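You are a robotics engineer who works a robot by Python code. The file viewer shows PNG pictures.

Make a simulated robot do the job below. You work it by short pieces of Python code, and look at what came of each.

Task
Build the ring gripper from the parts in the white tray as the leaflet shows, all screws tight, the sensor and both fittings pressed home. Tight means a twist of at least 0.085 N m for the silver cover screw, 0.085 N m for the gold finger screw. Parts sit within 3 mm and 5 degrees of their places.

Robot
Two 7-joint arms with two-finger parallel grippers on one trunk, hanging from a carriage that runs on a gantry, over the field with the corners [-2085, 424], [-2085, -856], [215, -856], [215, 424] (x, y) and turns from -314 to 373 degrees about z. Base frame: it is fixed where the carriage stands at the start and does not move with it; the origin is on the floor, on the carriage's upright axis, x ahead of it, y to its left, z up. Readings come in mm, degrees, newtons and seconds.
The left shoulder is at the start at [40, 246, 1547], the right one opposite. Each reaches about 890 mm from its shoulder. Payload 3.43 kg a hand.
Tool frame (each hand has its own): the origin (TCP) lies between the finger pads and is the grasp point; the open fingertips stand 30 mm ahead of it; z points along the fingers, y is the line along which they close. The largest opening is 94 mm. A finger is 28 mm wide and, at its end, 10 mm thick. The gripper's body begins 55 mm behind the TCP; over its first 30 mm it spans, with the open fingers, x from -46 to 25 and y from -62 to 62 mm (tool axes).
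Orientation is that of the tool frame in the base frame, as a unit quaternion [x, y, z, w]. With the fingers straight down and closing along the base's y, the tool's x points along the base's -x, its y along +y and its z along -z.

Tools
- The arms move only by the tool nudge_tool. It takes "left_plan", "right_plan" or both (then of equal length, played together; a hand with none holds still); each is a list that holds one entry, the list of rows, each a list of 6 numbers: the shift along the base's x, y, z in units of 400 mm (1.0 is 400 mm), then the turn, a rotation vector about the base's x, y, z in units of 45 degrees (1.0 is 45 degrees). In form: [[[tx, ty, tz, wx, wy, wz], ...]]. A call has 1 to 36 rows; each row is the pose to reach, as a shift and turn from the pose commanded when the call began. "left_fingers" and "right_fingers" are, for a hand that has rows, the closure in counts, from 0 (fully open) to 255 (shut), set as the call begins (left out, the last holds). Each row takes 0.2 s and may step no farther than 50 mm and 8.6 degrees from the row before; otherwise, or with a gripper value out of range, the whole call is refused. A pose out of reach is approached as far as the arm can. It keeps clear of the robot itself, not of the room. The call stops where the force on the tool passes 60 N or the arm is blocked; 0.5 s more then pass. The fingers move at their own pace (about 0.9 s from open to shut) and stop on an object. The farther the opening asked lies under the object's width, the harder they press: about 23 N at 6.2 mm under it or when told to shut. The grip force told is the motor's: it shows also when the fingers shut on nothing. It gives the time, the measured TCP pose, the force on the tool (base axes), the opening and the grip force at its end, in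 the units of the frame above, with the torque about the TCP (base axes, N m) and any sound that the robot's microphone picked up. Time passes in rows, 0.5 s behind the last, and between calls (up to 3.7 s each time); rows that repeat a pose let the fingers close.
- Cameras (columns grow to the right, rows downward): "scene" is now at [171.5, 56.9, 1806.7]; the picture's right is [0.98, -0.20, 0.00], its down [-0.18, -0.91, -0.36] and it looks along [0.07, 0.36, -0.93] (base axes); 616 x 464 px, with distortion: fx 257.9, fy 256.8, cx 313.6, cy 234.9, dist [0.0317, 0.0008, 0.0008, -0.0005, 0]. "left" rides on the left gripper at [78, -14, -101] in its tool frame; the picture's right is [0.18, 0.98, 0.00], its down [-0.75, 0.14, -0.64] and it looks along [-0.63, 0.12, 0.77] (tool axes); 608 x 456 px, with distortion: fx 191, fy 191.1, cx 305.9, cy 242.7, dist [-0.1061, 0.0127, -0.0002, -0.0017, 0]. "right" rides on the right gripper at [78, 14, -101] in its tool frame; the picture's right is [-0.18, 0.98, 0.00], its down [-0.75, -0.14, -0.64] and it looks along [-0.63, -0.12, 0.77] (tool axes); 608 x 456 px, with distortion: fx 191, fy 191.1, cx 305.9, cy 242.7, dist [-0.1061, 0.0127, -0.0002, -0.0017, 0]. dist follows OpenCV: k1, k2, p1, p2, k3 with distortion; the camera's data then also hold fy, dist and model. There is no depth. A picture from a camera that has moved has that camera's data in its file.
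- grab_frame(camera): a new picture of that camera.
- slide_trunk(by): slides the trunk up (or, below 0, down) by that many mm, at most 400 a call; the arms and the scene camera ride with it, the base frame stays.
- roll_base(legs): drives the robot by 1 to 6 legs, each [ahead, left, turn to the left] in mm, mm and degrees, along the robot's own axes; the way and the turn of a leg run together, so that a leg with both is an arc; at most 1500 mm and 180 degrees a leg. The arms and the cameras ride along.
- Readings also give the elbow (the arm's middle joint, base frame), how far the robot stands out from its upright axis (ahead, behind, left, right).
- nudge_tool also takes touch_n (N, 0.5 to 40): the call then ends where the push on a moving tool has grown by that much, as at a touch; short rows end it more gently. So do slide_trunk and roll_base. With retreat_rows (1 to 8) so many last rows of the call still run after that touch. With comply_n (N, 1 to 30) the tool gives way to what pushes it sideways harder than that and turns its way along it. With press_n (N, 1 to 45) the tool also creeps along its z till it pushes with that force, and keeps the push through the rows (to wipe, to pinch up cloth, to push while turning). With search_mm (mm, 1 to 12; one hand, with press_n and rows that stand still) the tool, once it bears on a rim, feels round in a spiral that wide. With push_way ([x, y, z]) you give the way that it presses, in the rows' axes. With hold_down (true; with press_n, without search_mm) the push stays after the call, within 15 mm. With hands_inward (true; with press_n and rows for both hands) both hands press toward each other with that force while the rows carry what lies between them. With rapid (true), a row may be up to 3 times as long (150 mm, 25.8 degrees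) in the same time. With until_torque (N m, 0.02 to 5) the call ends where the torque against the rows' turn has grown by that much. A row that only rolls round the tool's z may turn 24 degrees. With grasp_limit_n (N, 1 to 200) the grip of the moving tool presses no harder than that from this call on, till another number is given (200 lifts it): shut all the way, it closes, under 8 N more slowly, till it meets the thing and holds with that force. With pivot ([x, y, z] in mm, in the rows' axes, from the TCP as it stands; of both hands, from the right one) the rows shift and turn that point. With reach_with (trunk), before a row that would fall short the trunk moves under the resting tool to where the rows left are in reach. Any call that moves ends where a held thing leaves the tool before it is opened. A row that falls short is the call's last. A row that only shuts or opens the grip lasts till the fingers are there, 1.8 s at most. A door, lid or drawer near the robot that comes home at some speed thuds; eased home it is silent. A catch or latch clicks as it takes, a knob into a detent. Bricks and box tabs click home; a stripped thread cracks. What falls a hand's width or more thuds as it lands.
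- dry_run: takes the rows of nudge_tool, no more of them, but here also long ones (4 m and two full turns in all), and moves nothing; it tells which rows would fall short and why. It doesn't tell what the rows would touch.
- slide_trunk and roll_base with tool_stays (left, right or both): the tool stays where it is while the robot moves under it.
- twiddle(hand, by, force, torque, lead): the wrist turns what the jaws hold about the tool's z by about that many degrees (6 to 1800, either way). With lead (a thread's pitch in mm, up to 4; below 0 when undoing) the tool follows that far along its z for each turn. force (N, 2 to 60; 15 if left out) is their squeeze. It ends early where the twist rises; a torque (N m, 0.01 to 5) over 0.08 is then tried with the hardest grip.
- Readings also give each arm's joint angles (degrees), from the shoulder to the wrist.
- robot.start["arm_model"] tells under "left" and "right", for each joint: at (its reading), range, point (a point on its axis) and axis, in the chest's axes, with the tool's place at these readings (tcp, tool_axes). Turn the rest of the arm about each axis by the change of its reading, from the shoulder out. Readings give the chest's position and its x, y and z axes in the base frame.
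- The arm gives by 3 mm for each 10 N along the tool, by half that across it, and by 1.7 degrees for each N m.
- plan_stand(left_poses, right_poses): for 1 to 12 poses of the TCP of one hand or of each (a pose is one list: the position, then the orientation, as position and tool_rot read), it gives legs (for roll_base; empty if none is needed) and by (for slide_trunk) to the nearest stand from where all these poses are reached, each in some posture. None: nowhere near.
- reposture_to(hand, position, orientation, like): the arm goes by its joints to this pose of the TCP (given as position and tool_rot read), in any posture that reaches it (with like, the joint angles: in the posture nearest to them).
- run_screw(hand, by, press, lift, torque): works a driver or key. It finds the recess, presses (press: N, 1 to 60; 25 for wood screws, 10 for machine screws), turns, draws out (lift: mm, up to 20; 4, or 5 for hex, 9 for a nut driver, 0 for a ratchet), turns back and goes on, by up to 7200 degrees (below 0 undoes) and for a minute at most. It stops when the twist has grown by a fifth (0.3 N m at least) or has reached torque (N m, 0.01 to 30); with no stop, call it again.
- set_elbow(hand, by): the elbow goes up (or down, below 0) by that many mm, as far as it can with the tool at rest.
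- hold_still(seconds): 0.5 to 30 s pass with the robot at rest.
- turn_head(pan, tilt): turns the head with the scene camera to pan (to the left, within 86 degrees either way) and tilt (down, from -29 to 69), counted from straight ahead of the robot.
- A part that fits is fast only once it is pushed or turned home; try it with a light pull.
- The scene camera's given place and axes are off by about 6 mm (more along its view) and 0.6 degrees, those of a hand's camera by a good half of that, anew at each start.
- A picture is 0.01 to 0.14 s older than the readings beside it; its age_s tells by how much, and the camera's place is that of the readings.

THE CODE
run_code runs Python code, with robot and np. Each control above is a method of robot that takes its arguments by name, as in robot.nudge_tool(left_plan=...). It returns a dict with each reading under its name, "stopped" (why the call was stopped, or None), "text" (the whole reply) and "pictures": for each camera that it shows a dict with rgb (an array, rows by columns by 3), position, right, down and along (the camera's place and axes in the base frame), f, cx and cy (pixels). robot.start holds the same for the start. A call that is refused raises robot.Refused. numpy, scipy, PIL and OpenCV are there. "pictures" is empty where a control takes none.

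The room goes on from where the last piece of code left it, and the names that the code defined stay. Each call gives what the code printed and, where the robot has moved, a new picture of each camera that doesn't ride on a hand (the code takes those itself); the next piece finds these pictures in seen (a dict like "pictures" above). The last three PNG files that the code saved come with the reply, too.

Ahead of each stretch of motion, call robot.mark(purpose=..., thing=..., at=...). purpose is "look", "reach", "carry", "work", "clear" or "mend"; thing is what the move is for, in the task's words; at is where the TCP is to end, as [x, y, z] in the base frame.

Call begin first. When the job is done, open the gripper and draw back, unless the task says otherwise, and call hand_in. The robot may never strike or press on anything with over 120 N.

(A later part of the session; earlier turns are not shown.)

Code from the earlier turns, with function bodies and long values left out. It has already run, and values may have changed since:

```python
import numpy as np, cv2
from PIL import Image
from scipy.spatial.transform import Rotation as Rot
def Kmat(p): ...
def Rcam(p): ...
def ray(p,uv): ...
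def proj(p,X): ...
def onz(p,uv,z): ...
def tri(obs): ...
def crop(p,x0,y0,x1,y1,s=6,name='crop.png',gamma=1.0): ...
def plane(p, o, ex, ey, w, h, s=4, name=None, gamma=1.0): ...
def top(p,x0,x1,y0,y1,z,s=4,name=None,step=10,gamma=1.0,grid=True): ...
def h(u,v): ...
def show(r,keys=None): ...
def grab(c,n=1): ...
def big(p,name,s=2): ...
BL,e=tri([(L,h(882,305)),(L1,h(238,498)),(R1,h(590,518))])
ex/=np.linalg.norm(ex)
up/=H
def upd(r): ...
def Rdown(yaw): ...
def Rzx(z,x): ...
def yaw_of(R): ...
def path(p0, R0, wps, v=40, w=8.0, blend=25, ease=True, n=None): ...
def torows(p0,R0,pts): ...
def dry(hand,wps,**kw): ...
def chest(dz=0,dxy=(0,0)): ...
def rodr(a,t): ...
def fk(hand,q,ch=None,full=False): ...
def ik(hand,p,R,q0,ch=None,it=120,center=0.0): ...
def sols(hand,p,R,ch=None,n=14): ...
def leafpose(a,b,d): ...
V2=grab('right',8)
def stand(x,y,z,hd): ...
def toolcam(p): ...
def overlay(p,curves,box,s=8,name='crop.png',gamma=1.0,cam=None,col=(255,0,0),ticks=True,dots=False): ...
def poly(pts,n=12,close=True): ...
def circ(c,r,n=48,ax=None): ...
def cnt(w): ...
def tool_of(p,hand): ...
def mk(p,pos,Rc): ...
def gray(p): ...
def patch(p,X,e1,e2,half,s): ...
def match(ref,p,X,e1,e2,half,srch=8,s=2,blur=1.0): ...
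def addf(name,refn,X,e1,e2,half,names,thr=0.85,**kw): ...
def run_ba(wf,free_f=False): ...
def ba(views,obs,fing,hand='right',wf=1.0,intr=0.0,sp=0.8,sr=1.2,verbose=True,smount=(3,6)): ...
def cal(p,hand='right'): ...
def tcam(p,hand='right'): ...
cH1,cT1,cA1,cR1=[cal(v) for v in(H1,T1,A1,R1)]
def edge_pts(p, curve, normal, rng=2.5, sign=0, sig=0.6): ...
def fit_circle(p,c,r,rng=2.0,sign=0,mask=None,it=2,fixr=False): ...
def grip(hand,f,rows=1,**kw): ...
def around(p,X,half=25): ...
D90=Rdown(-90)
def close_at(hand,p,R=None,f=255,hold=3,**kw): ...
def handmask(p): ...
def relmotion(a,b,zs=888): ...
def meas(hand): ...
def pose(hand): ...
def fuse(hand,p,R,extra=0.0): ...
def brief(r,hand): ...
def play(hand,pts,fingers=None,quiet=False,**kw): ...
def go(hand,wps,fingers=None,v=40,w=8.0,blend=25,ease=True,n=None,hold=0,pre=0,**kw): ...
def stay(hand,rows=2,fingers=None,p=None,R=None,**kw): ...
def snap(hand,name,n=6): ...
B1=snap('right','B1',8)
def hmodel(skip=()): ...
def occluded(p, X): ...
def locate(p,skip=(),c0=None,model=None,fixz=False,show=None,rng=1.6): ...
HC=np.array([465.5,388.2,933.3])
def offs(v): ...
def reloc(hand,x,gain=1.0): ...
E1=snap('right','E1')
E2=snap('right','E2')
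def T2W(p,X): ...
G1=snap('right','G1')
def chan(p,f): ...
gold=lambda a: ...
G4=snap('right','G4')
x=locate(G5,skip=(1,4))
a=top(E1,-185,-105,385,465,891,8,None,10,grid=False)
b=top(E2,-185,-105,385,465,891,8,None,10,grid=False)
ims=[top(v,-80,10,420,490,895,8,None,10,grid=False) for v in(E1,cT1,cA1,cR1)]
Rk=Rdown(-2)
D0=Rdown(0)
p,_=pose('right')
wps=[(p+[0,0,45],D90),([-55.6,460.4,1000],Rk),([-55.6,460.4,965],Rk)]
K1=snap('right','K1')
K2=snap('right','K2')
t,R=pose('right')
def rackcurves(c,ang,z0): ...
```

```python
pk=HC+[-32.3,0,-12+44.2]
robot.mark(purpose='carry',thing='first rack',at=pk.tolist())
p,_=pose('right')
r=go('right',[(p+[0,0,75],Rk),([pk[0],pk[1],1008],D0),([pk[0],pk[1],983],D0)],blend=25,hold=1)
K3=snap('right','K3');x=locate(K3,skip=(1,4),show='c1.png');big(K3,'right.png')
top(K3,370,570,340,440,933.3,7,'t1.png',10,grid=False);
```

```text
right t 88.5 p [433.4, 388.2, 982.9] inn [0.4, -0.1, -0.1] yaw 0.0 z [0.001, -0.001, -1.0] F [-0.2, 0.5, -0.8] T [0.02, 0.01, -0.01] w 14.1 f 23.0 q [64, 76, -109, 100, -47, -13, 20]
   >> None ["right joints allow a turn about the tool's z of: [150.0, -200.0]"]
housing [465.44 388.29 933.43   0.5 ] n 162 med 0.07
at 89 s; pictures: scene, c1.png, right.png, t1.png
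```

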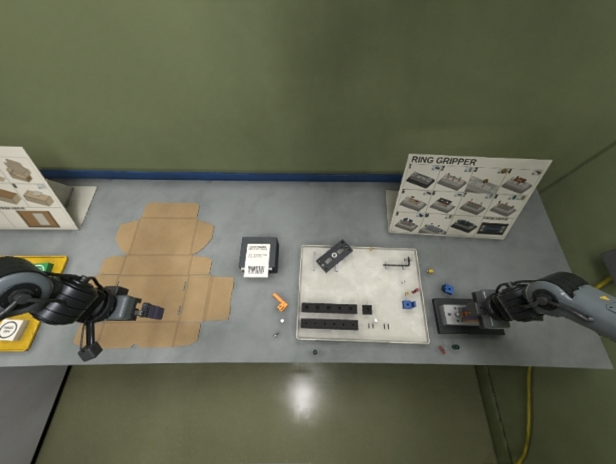

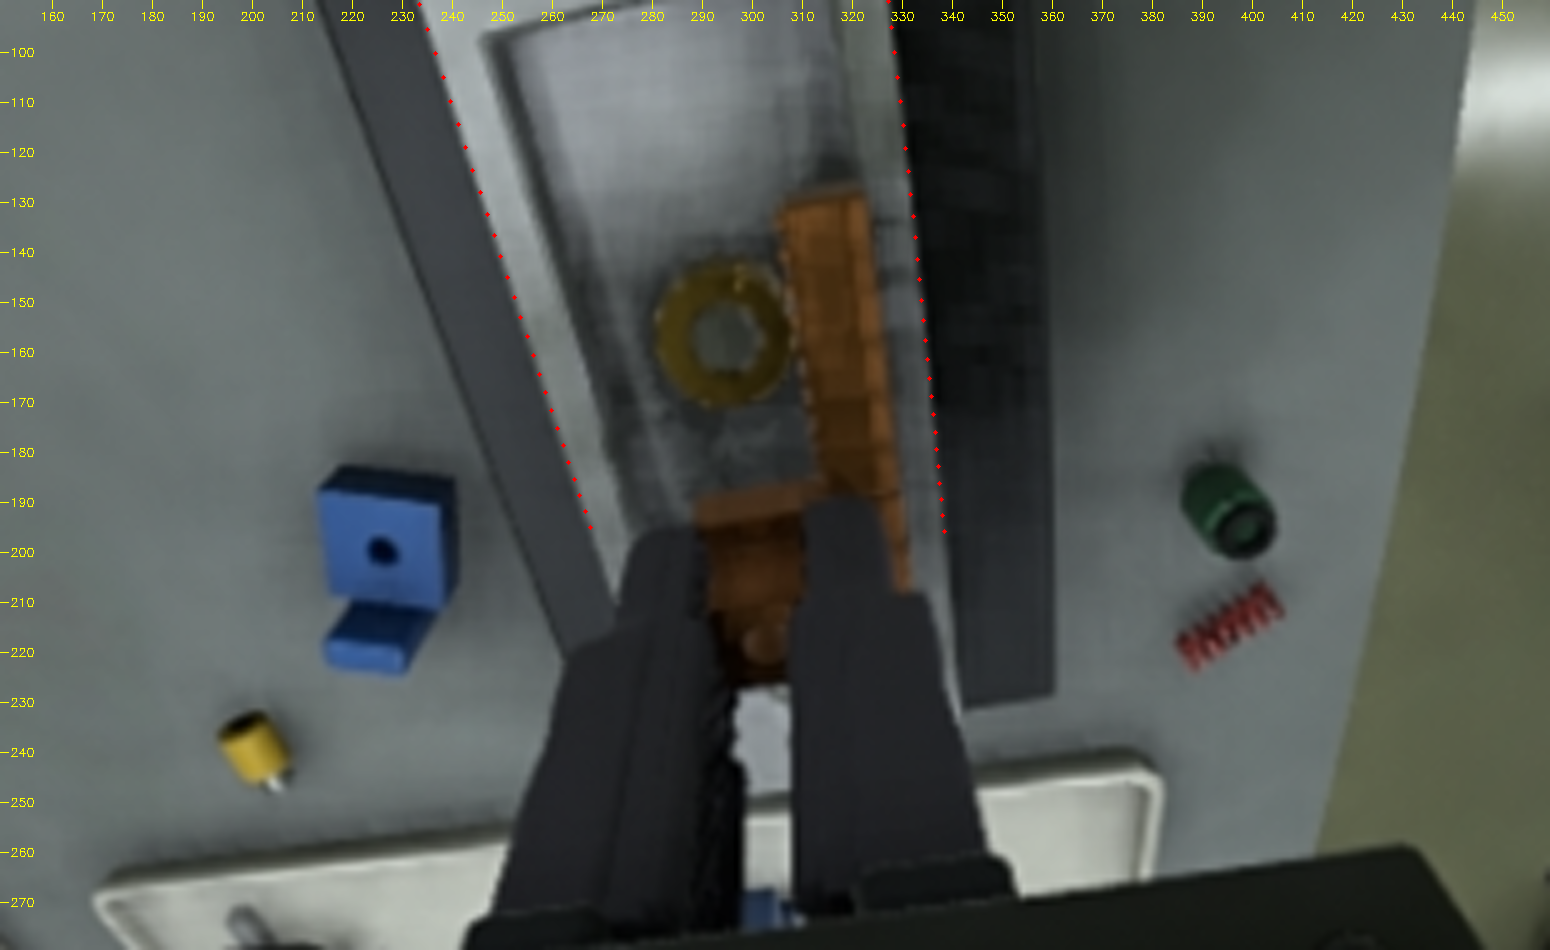

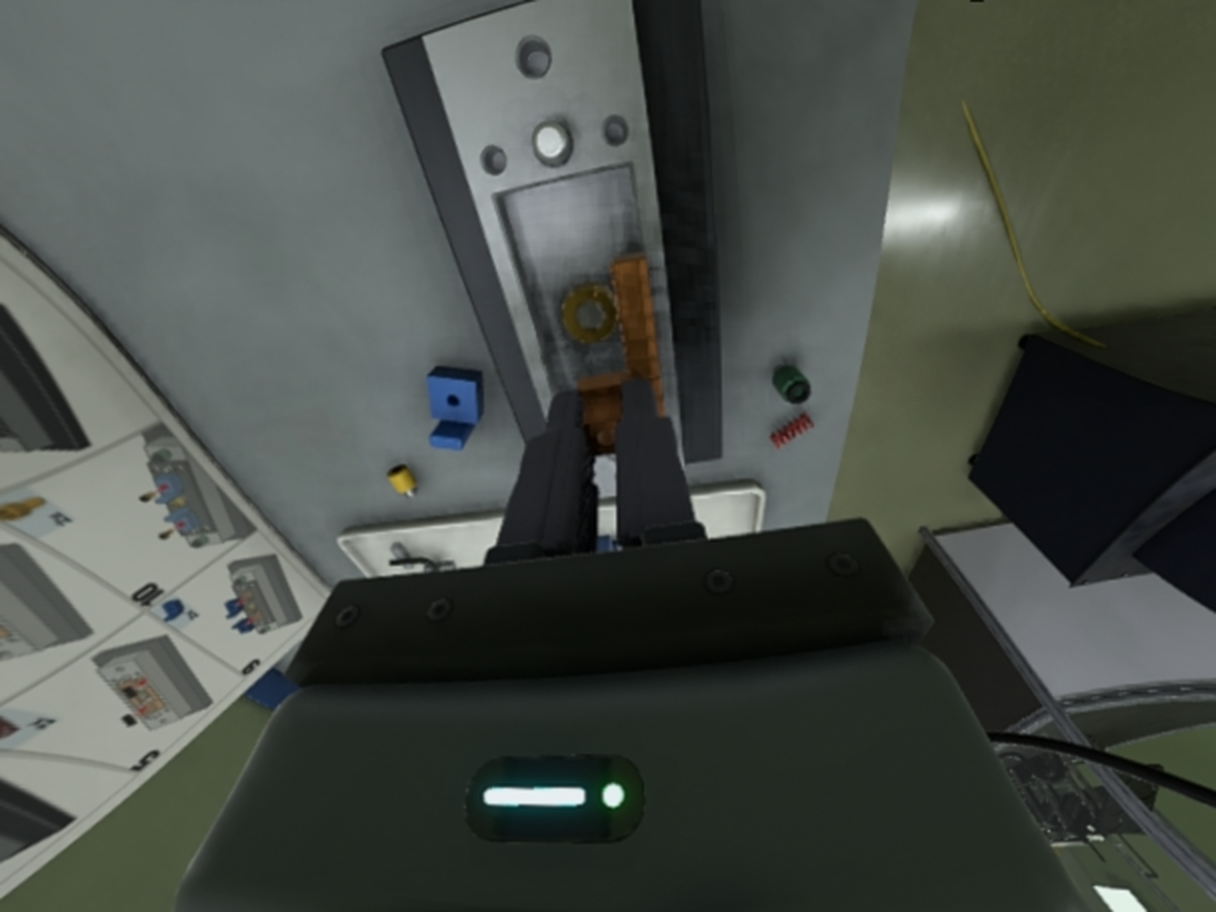

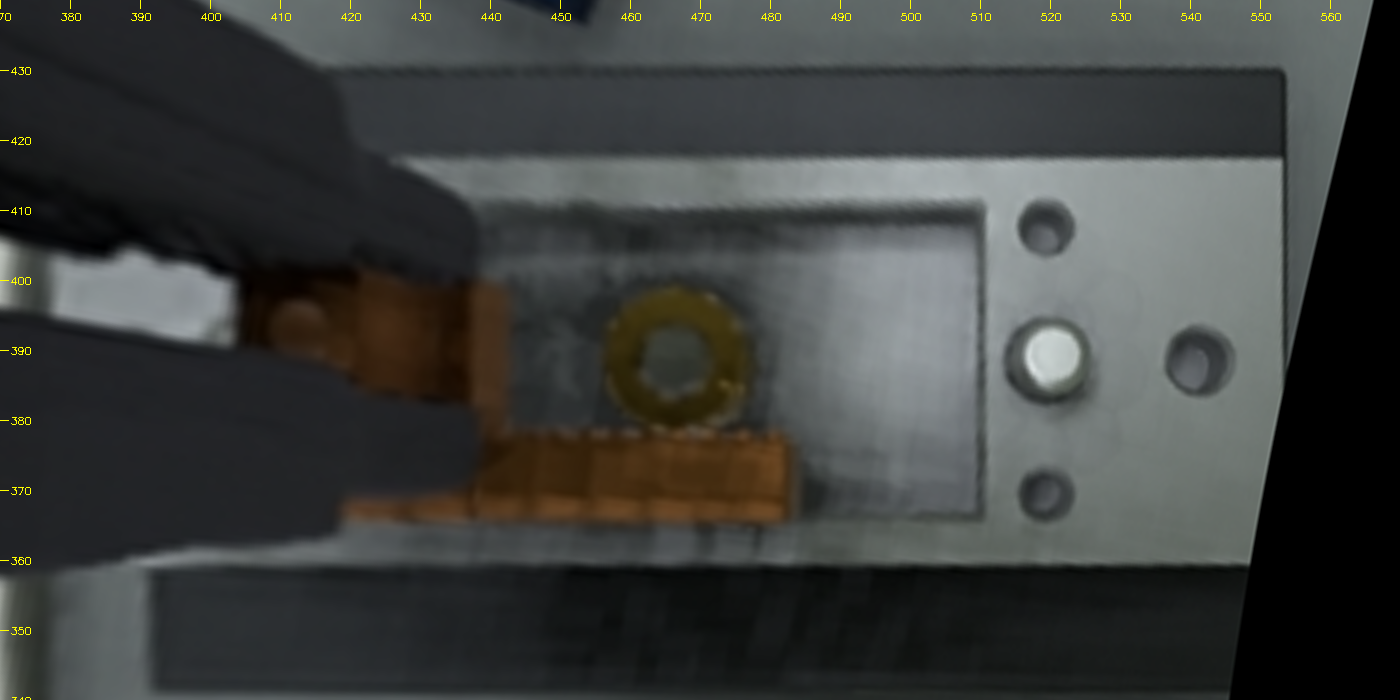

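```python
reloc('right',x)
robot.mark(purpose='work',thing='first rack',at=pk.tolist())
r=go('right',[(pk+[0,0,-2.5],D0)],v=2.5,ease=False,touch_n=5)
K4=snap('right','K4');x=locate(K4,skip=(1,4));print('true',pose('right')[0]-(x[:3]-HC),pk)
top(K4,400,550,350,430,933.3,9,'t1.png',10,grid=False);
```

```text
right t 90.8 p [433.1, 388.1, 965.7] inn [-0.7, -0.4, 0.0] yaw -0.0 z [0.001, -0.0, -1.0] F [-0.1, 0.5, -0.6] T [0.01, 0.04, -0.02] w 14.1 f 22.3 q [62, 74, -109, 97, -44, -13, 19]
   >> stopped in row 8 (right hand): the force on the tool changed by as much as was asked; the commanded pose now lies on the row's line, as far along as the tool got ["right joints allow a turn about the tool's z of: [150.0, -200.0]", "stopped in row 8 (right hand): the force on the tool changed by as much as was asked; the commanded pose now lies on the row's line, as far along as the tool got"]
housing [465.17 388.15 933.64   0.23] n 148 med 0.07
true [433.46 388.17 965.34] [433.2 388.2 965.5]
at 91 s; pictures: scene, t1.png
```

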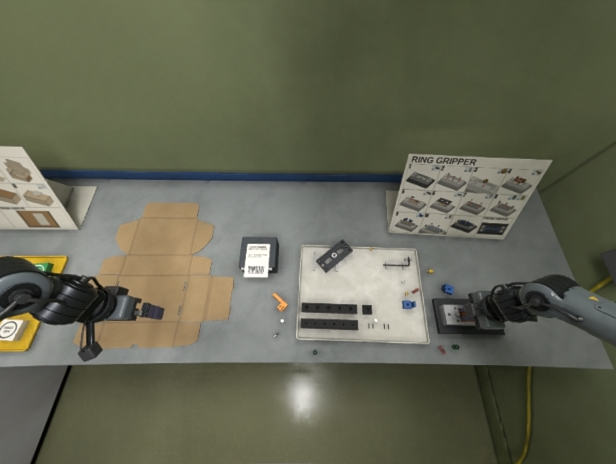

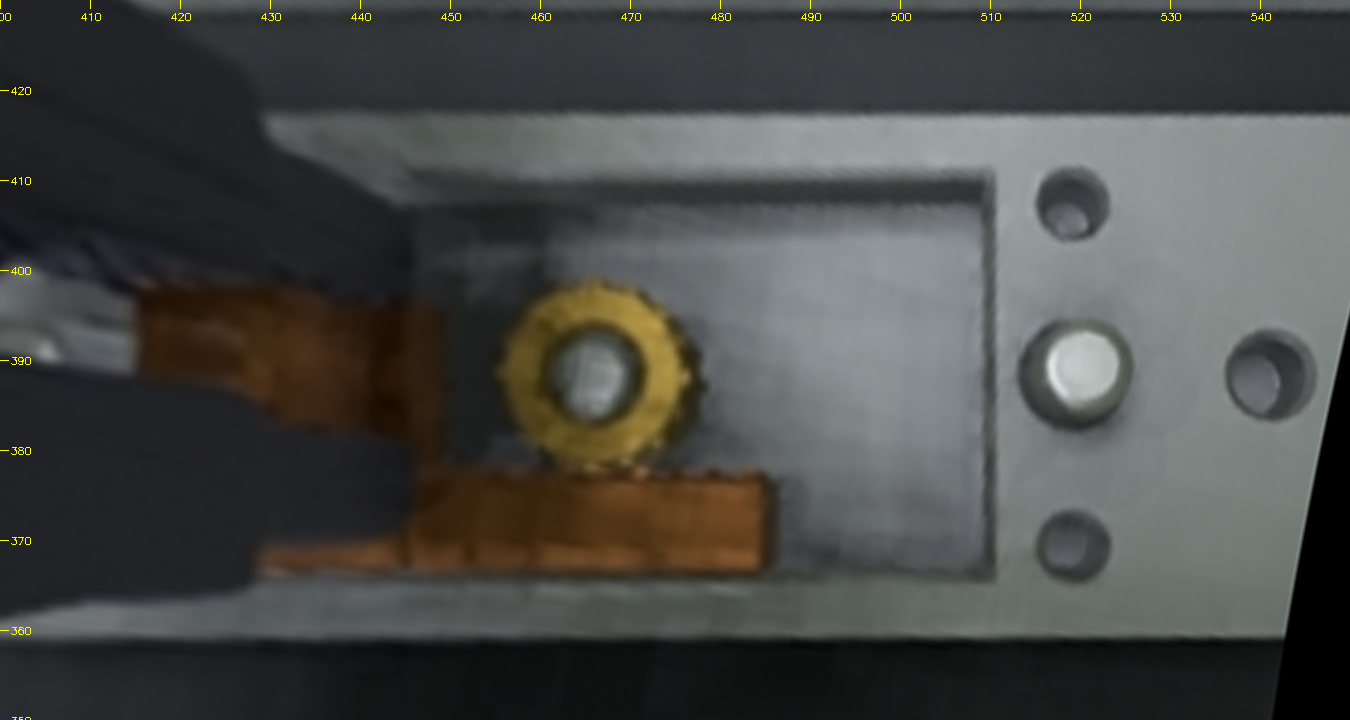

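```python
reloc('right',x)
p,_=pose('right')
r=go('right',[(p+[-3,0,0.2],D0)],v=0.75,ease=False,touch_n=2.5)
K5=snap('right','K5');x=locate(K5,skip=(1,4));print('true',pose('right')[0]-(x[:3]-HC))
top(K5,400,550,350,430,932.5,9,'t1.png',10,grid=False)
ims=[top(B1,345,390,270,315,884.5,10,None,10,grid=False),top(G4,345,390,270,315,884.5,10,None,10,grid=False),top(K3,345,390,270,315,884.5,10,None,10,grid=False)]
ims2=[top(v,295,340,445,490,888.5,10,None,10,grid=False) for v in(cT1,cH1,G1)]
Image.fromarray(np.vstack([np.hstack(ims),np.hstack(ims2)])).save('t2.png')
```

```text
right t 92.1 p [430.5, 388.2, 965.6] inn [0.2, 0.2, 0.1] yaw 0.0 z [0.001, -0.0, -1.0] F [1.7, 0.0, -0.8] T [0.02, -0.03, 0.04] w 14.1 f 22.7 q [62, 74, -109, 98, -44, -13, 20]
   >> None ["right joints allow a turn about the tool's z of: [150.0, -200.0]"]
housing [464.82 388.29 933.33  -0.3 ] n 141 med 0.05
true [431.16 388.11 965.53]
at 92 s; pictures: scene, t1.png, t2.png
```

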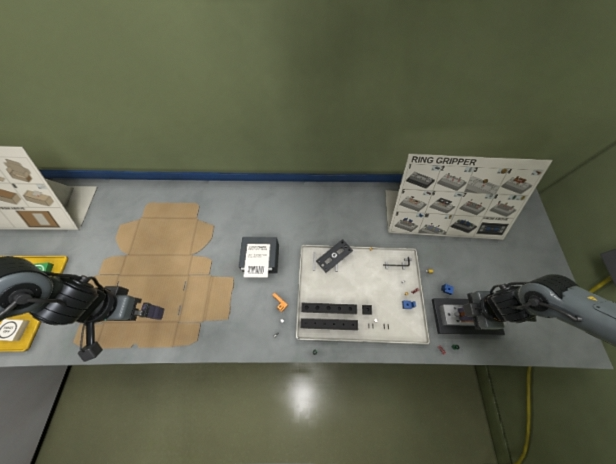

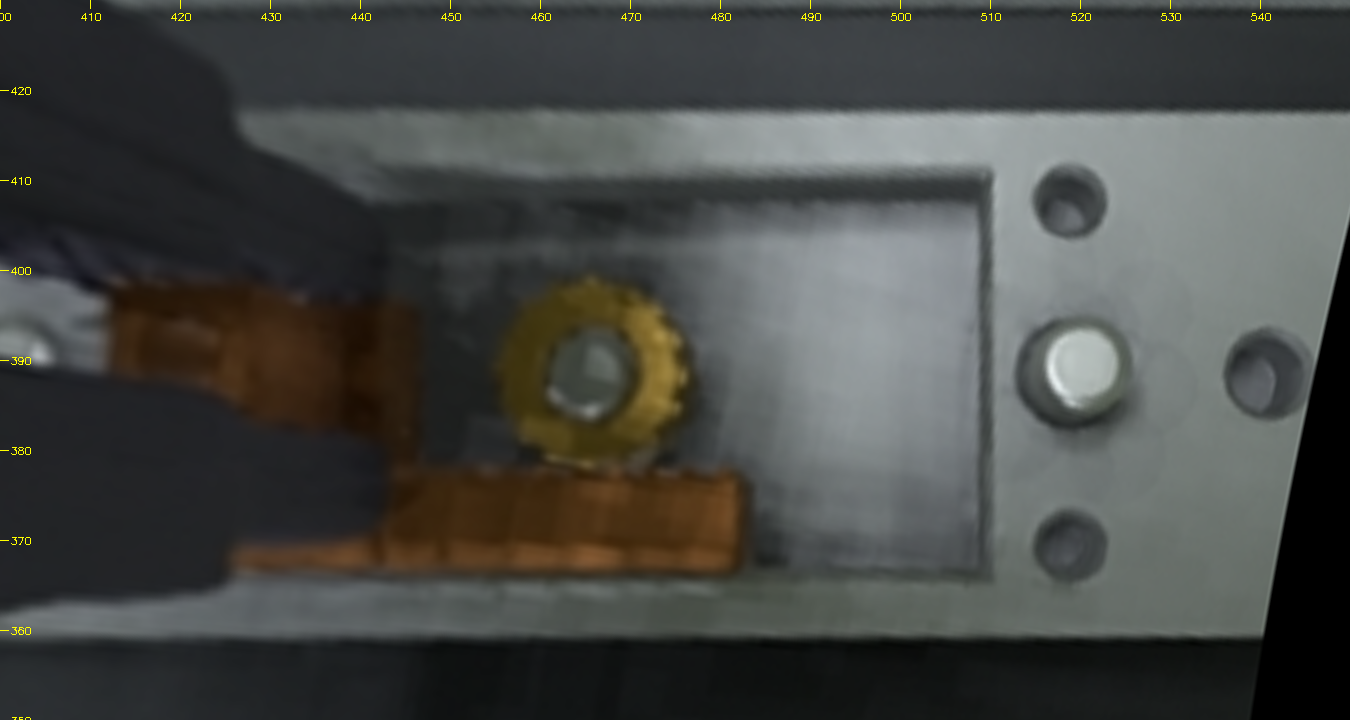

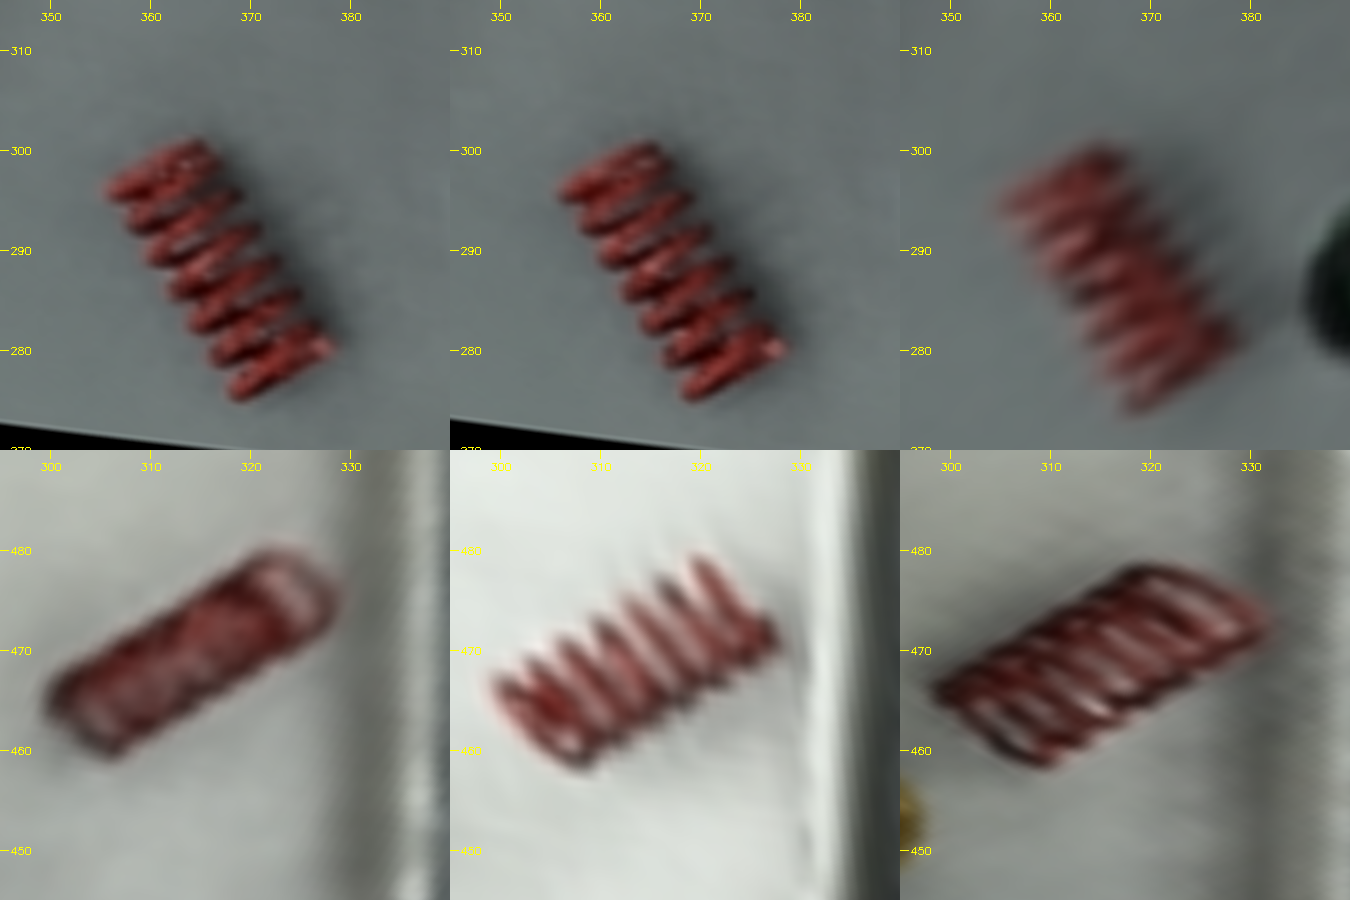

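```python
reloc('right',x)
Rk2=Rdown(-40.1)
p,_=pose('right')
robot.mark(purpose='reach',thing='second rack',at=[-139.1,411.7,924.5])
r=go('right',[(p+[0,0,40],D0),([-139.1,411.7,995],Rk2),([-139.1,411.7,960],Rk2)],fingers=cnt(28),pre=2,hold=1,blend=25)
K6=snap('right','K6');big(K6,'right.png')
def rackcurves(c,ang,z0):
    R=Rot.from_euler('z',ang,degrees=True); o=np.array([c[0],c[1],z0])
    out=[(-10.7,-21.7),(51,-21.7),(51,-10.8),(10.7,-10.8),(10.7,9.3),(-10.7,9.3)]
    return [o+R.apply(poly([(u,v,11) for u,v in out],24)),o+R.apply(poly([(7*u,7.5*v,28) for u,v in[(1,1),(1,-1),(-1,-1),(-1,1)]])),circ(o+[0,0,28],4)]
overlay(K6,rackcurves((-139.1,411.7),139.9,880),(255,160,345,250),12,'c1.png',dots=True)
print(fit_circle(K6,[-139.1,411.7,908],4,1.5,1))
```

```text
right t 97.1 p [-140.4, 412.0, 959.1] inn [-2.3, 0.5, -1.7] yaw -40.1 z [0.001, 0.001, -1.0] F [-0.3, 0.2, 0.1] T [-0.04, -0.01, 0.0] w 27.7 f 0.0 q [60, -10, -106, 66, -68, -24, 116]
   >> None ["right joints allow a turn about the tool's z of: [90.0, -310.0]"]
(array([-140.11,  409.9 ,  908.  ]), np.float64(3.69540550974262), np.float64(0.09691005818120446))
at 97 s; pictures: scene, right.png, c1.png
```

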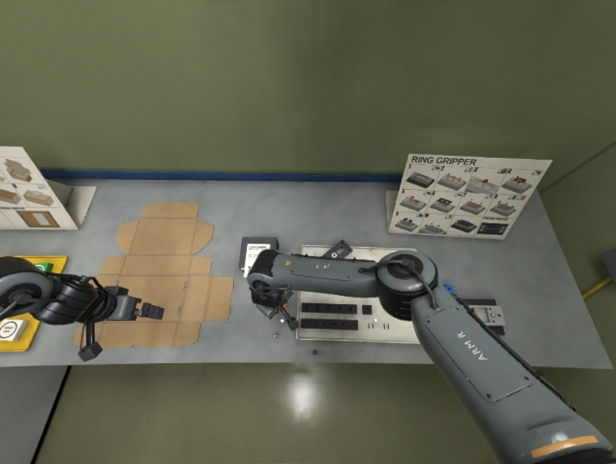

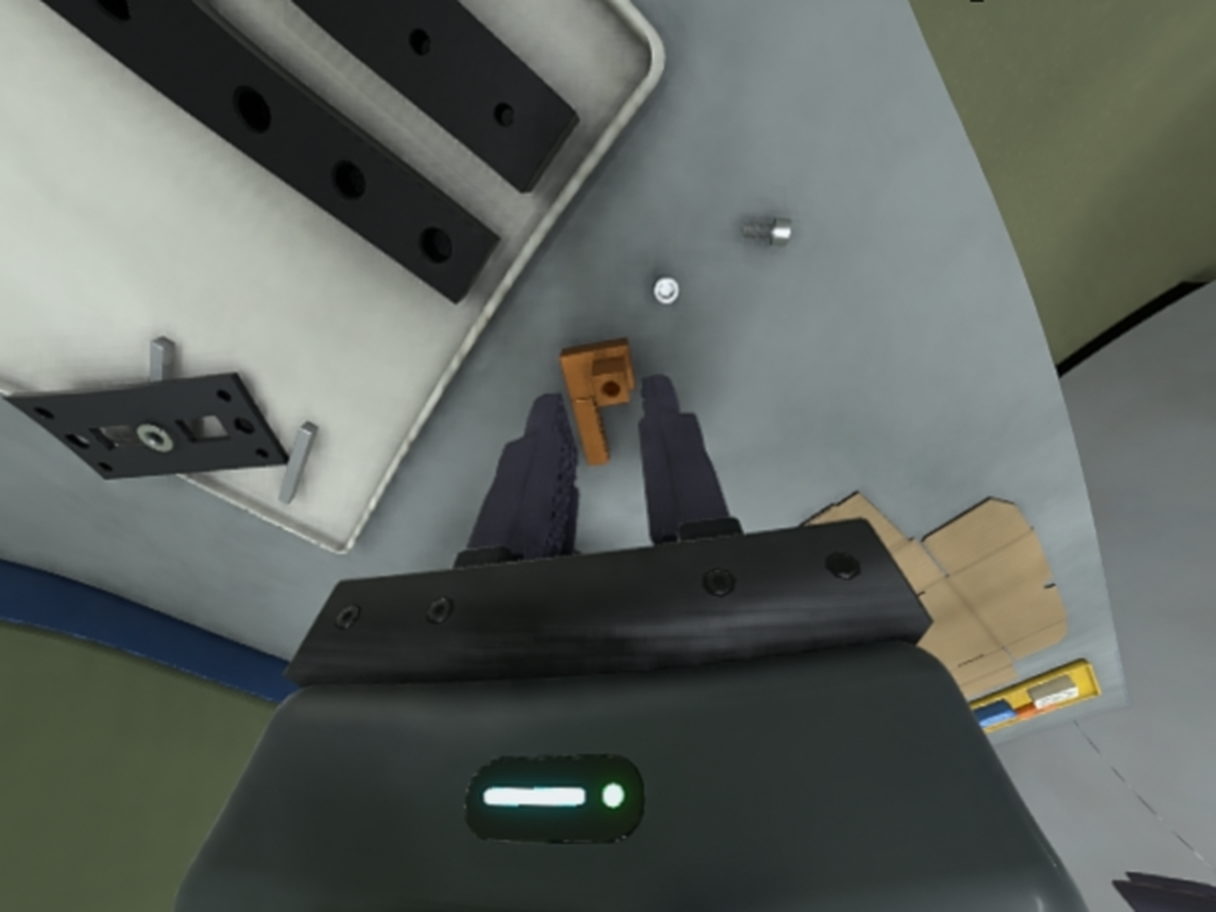

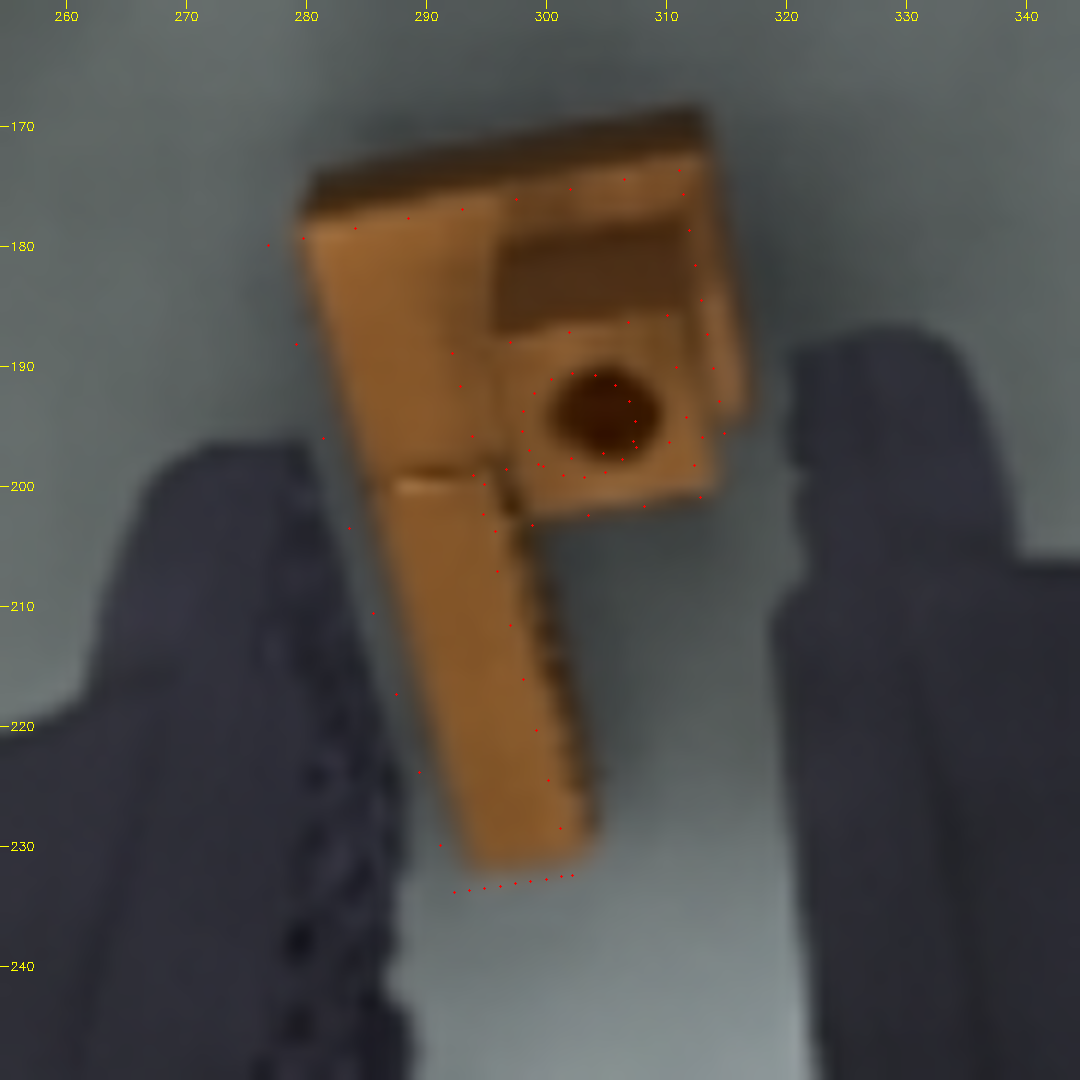

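```python
r=go('right',[([-139.7,409.6,924.3],Rk2)],v=20)
K7a=snap('right','K7a')
r=stay('right',3,255)
K7=snap('right','K7')
t,R=pose('right')
a=overlay(K7a,rackcurves(t,yaw_of(R)+180,880),(260,165,340,265),9,None,0.7,dots=True)
b=overlay(K7,rackcurves(t,yaw_of(R)+180,880),(260,165,340,265),9,None,0.7,dots=True)
Image.fromarray(np.hstack([a,b])).save('c1.png')
```

```text
right t 98.2 p [-139.6, 409.8, 924.9] inn [0.1, 0.5, 1.7] yaw -40.1 z [0.001, 0.001, -1.0] F [-0.3, -0.3, 0.6] T [-0.02, 0.03, 0.0] w 27.7 f 0.2 q [56, -11, -108, 61, -64, -24, 112]
   >> None ["right joints allow a turn about the tool's z of: [160.0, -310.0]"]
right t 99.3 p [-139.6, 409.9, 925.2] inn [0.2, 0.3, 1.0] yaw -40.1 z [0.001, 0.001, -1.0] F [-0.3, 0.3, -1.2] T [0.01, 0.0, 0.01] w 13.4 f 22.7 q [56, -11, -108, 61, -64, -24, 112]
   >> None ["right joints allow a turn about the tool's z of: [160.0, -310.0]"]
at 99 s; pictures: scene, c1.png
```

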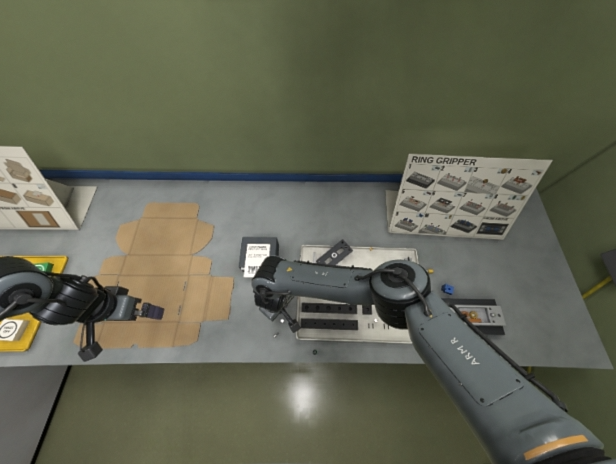

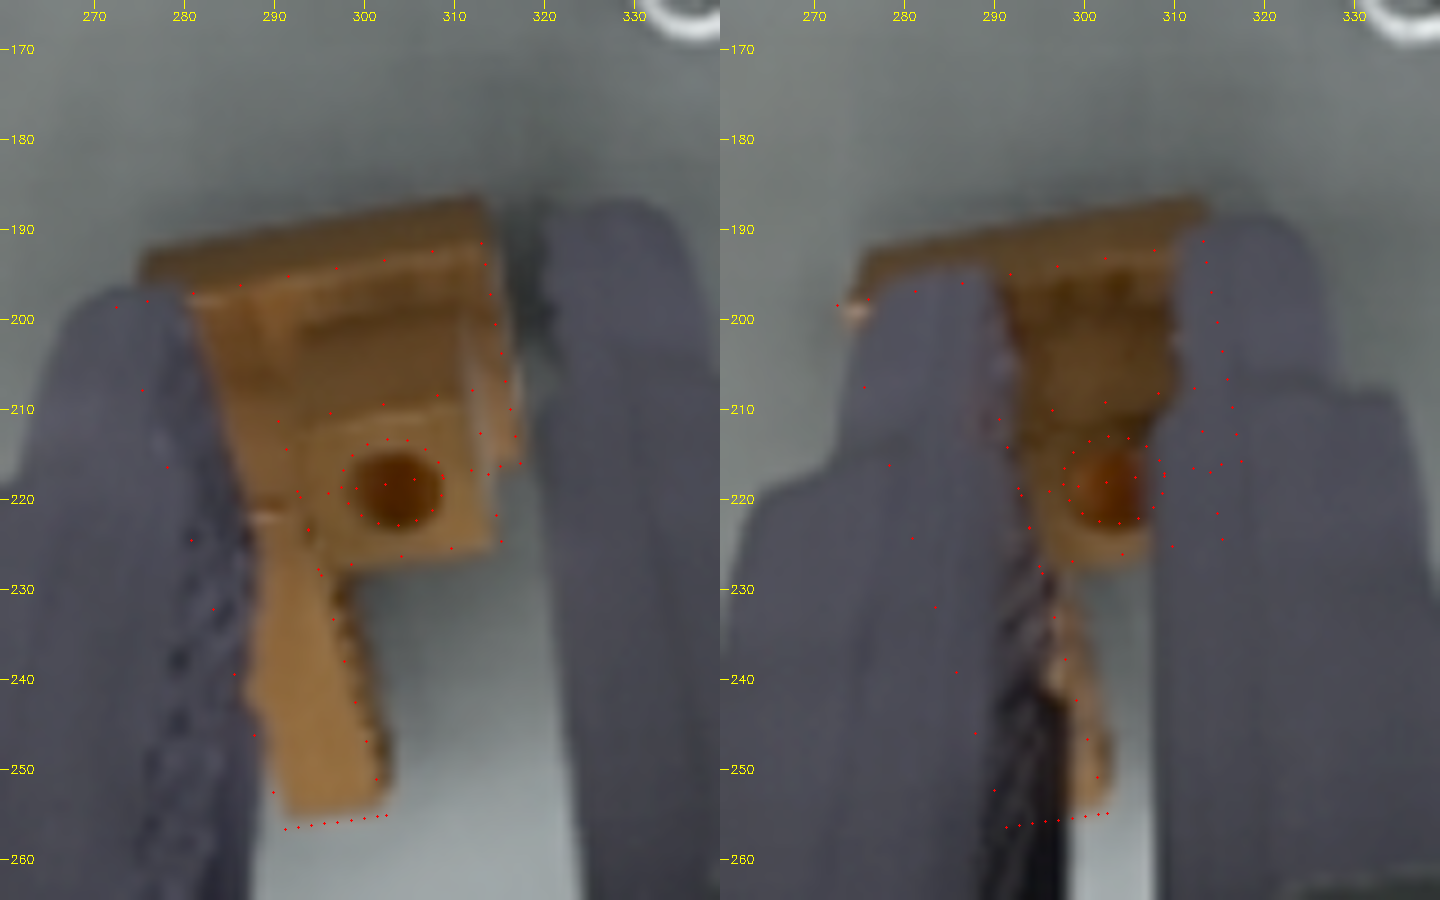

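```python
pk=HC+[32.6,0.3,-12+44.6]
robot.mark(purpose='carry',thing='second rack',at=pk.tolist())
p,_=pose('right')
r=go('right',[(p+[0,0,85],Rk2),([pk[0],pk[1],1015],D0),([pk[0],pk[1],984],D0)],blend=20,hold=1)
K8=snap('right','K8');x=locate(K8,skip=(1,4));big(K8,'right.png')
top(K8,420,570,345,435,933.3,9,'t1.png',10,grid=False)
t,R=pose('right');o=t-[0,0,44.6]
overlay(K8,rackcurves(t,180,o[2])+[x[:3]+poly([(-44.7,22.4,0),(44.7,22.4,0),(44.7,-22.4,0),(-44.7,-22.4,0)],60),circ(x[:3]-[0,0,1],10.3)],(245,155,350,265),10,'c1.png',0.7,dots=True);
```

```text
right t 104.1 p [498.7, 387.3, 982.9] inn [1.0, -1.9, -1.7] yaw -0.4 z [-0.0, 0.005, -1.0] F [1.0, -0.1, -1.1] T [0.0, -0.05, 0.01] w 13.4 f 22.7 q [72, 78, -120, 92, -42, -5, 13]
   >> None ["right joints allow a turn about the tool's z of: [160.0, -190.0]"]
housing [464.8  389.21 934.14   0.18] n 124 med 0.10
at 104 s; pictures: scene, right.png, t1.png, c1.png
```

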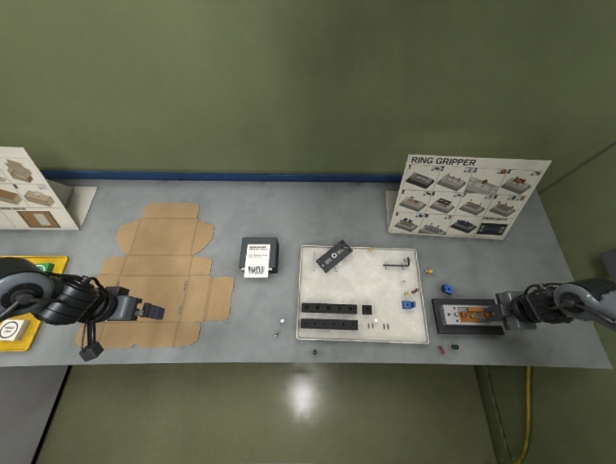

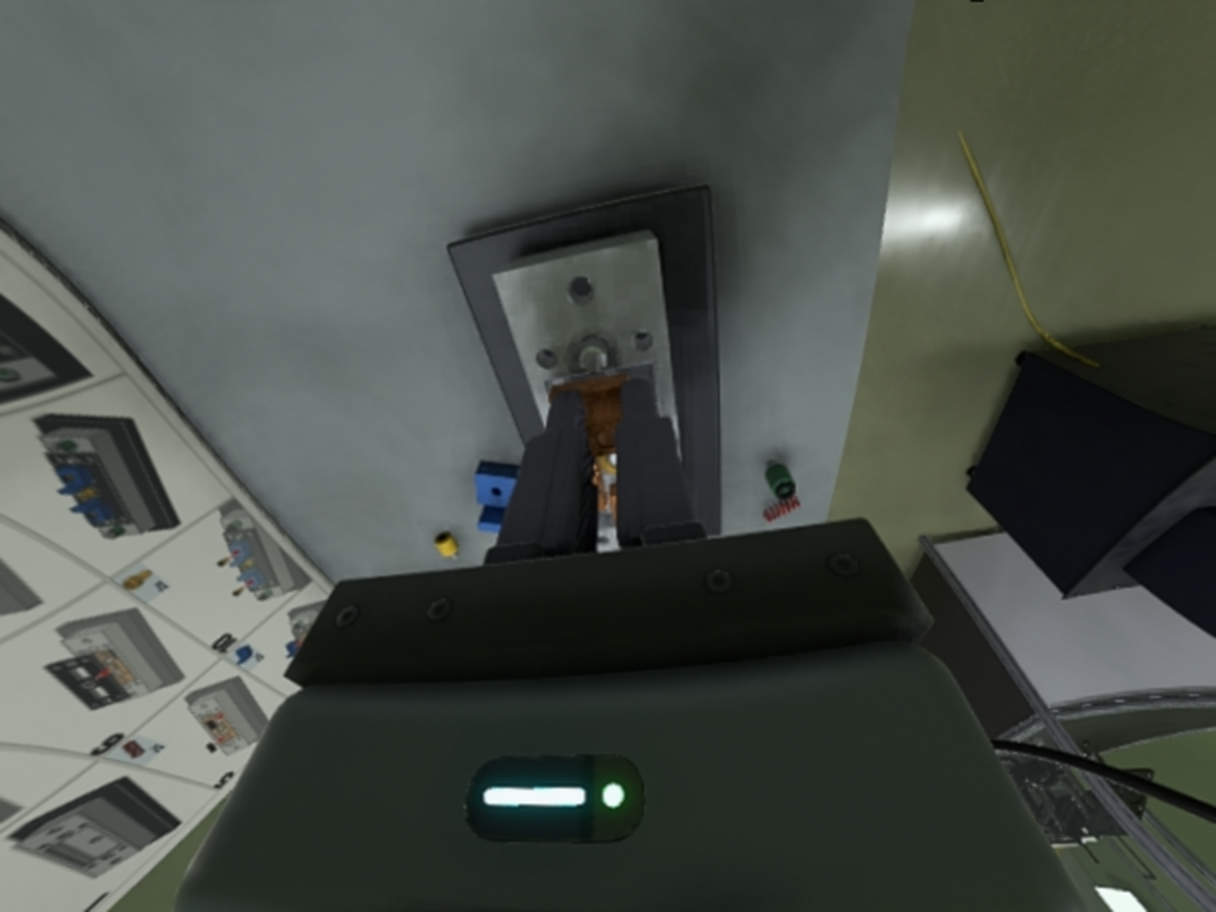

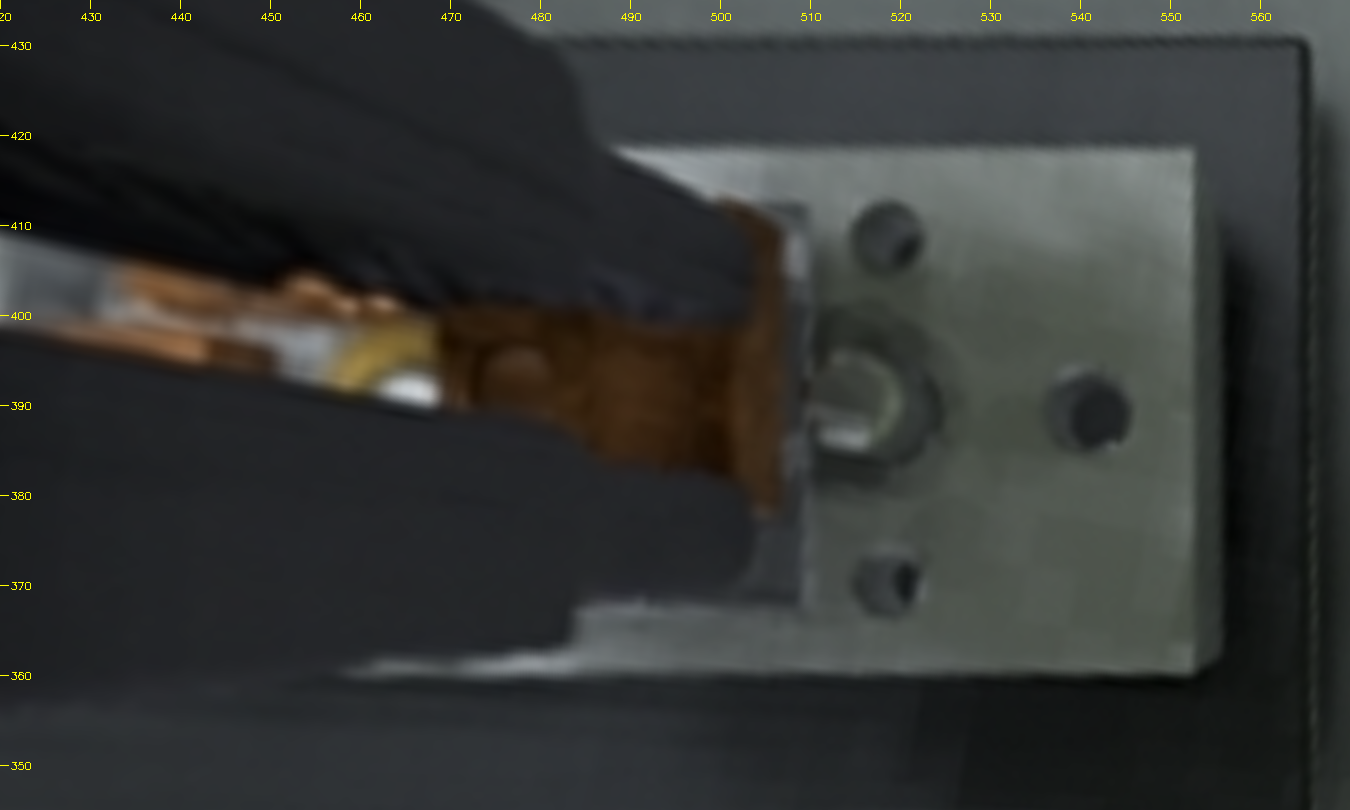

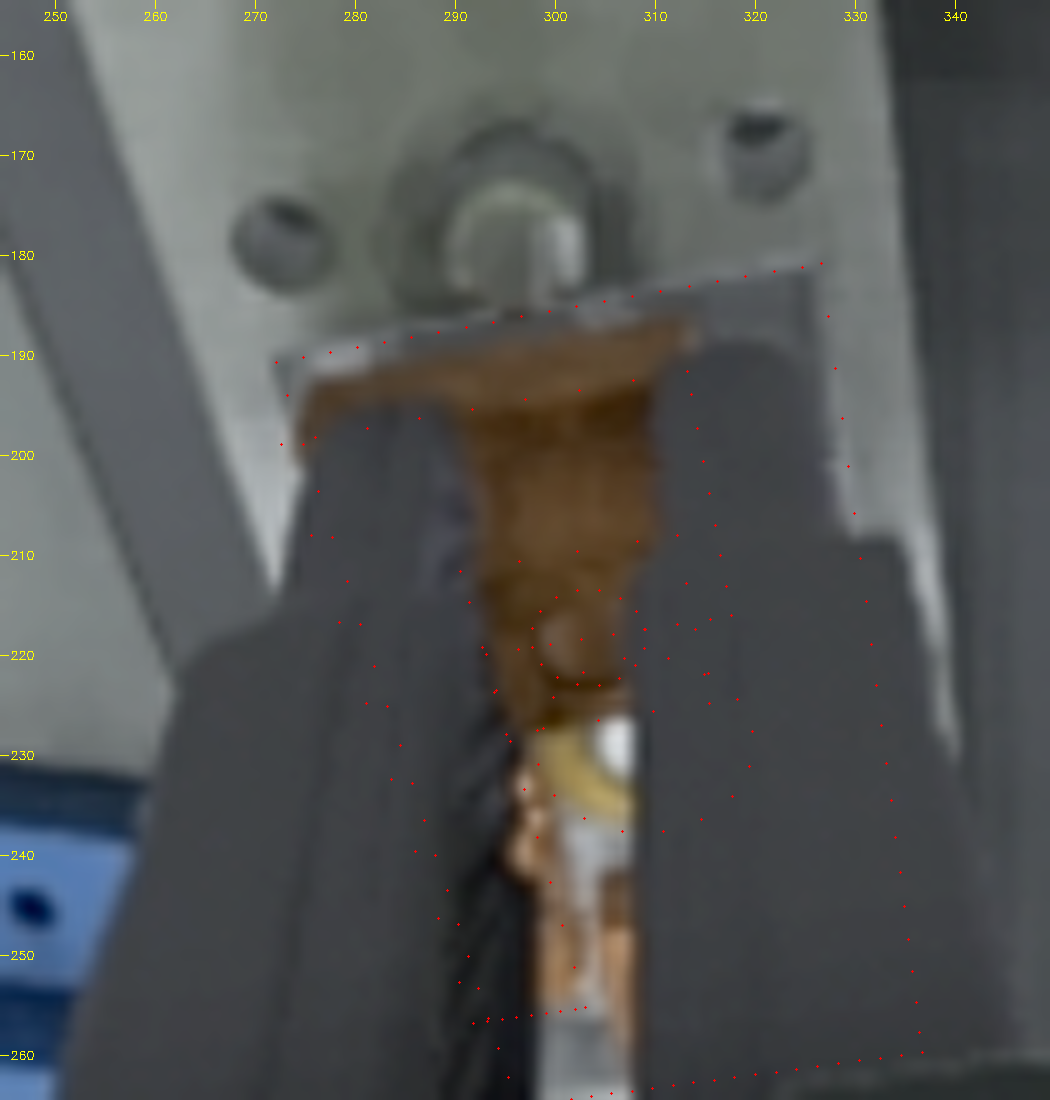

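```python
reloc('right',x)
robot.mark(purpose='work',thing='second rack',at=pk.tolist())
r=go('right',[(pk+[0,0,13.5],D0)],v=4)
K9=snap('right','K9');x=locate(K9,skip=(1,4));print('true',pose('right')[0]-(x[:3]-HC),pk)
t,R=pose('right');o=t-[0,0,44.6]
overlay(K9,rackcurves(t,180,o[2])+[x[:3]+poly([(-44.7,22.4,0),(44.7,22.4,0),(44.7,-22.4,0),(-44.7,-22.4,0)],60),circ(x[:3]-[0,0,1],10.3)],(245,155,350,265),10,'c1.png',0.7,dots=True);
```

```text
right t 105.1 p [498.0, 388.6, 979.5] inn [-1.1, 1.0, 1.0] yaw 0.1 z [-0.0, -0.002, -1.0] F [1.2, -0.4, -0.5] T [-0.01, 0.01, 0.0] w 13.4 f 23.2 q [72, 77, -120, 91, -43, -5, 13]
   >> None ["right joints allow a turn about the tool's z of: [160.0, -190.0]"]
housing [466.61 387.2  932.12  -0.21] n 132 med 0.10
true [496.88 389.6  980.67] [498.1 388.5 965.9]
at 105 s; pictures: scene, c1.png
```

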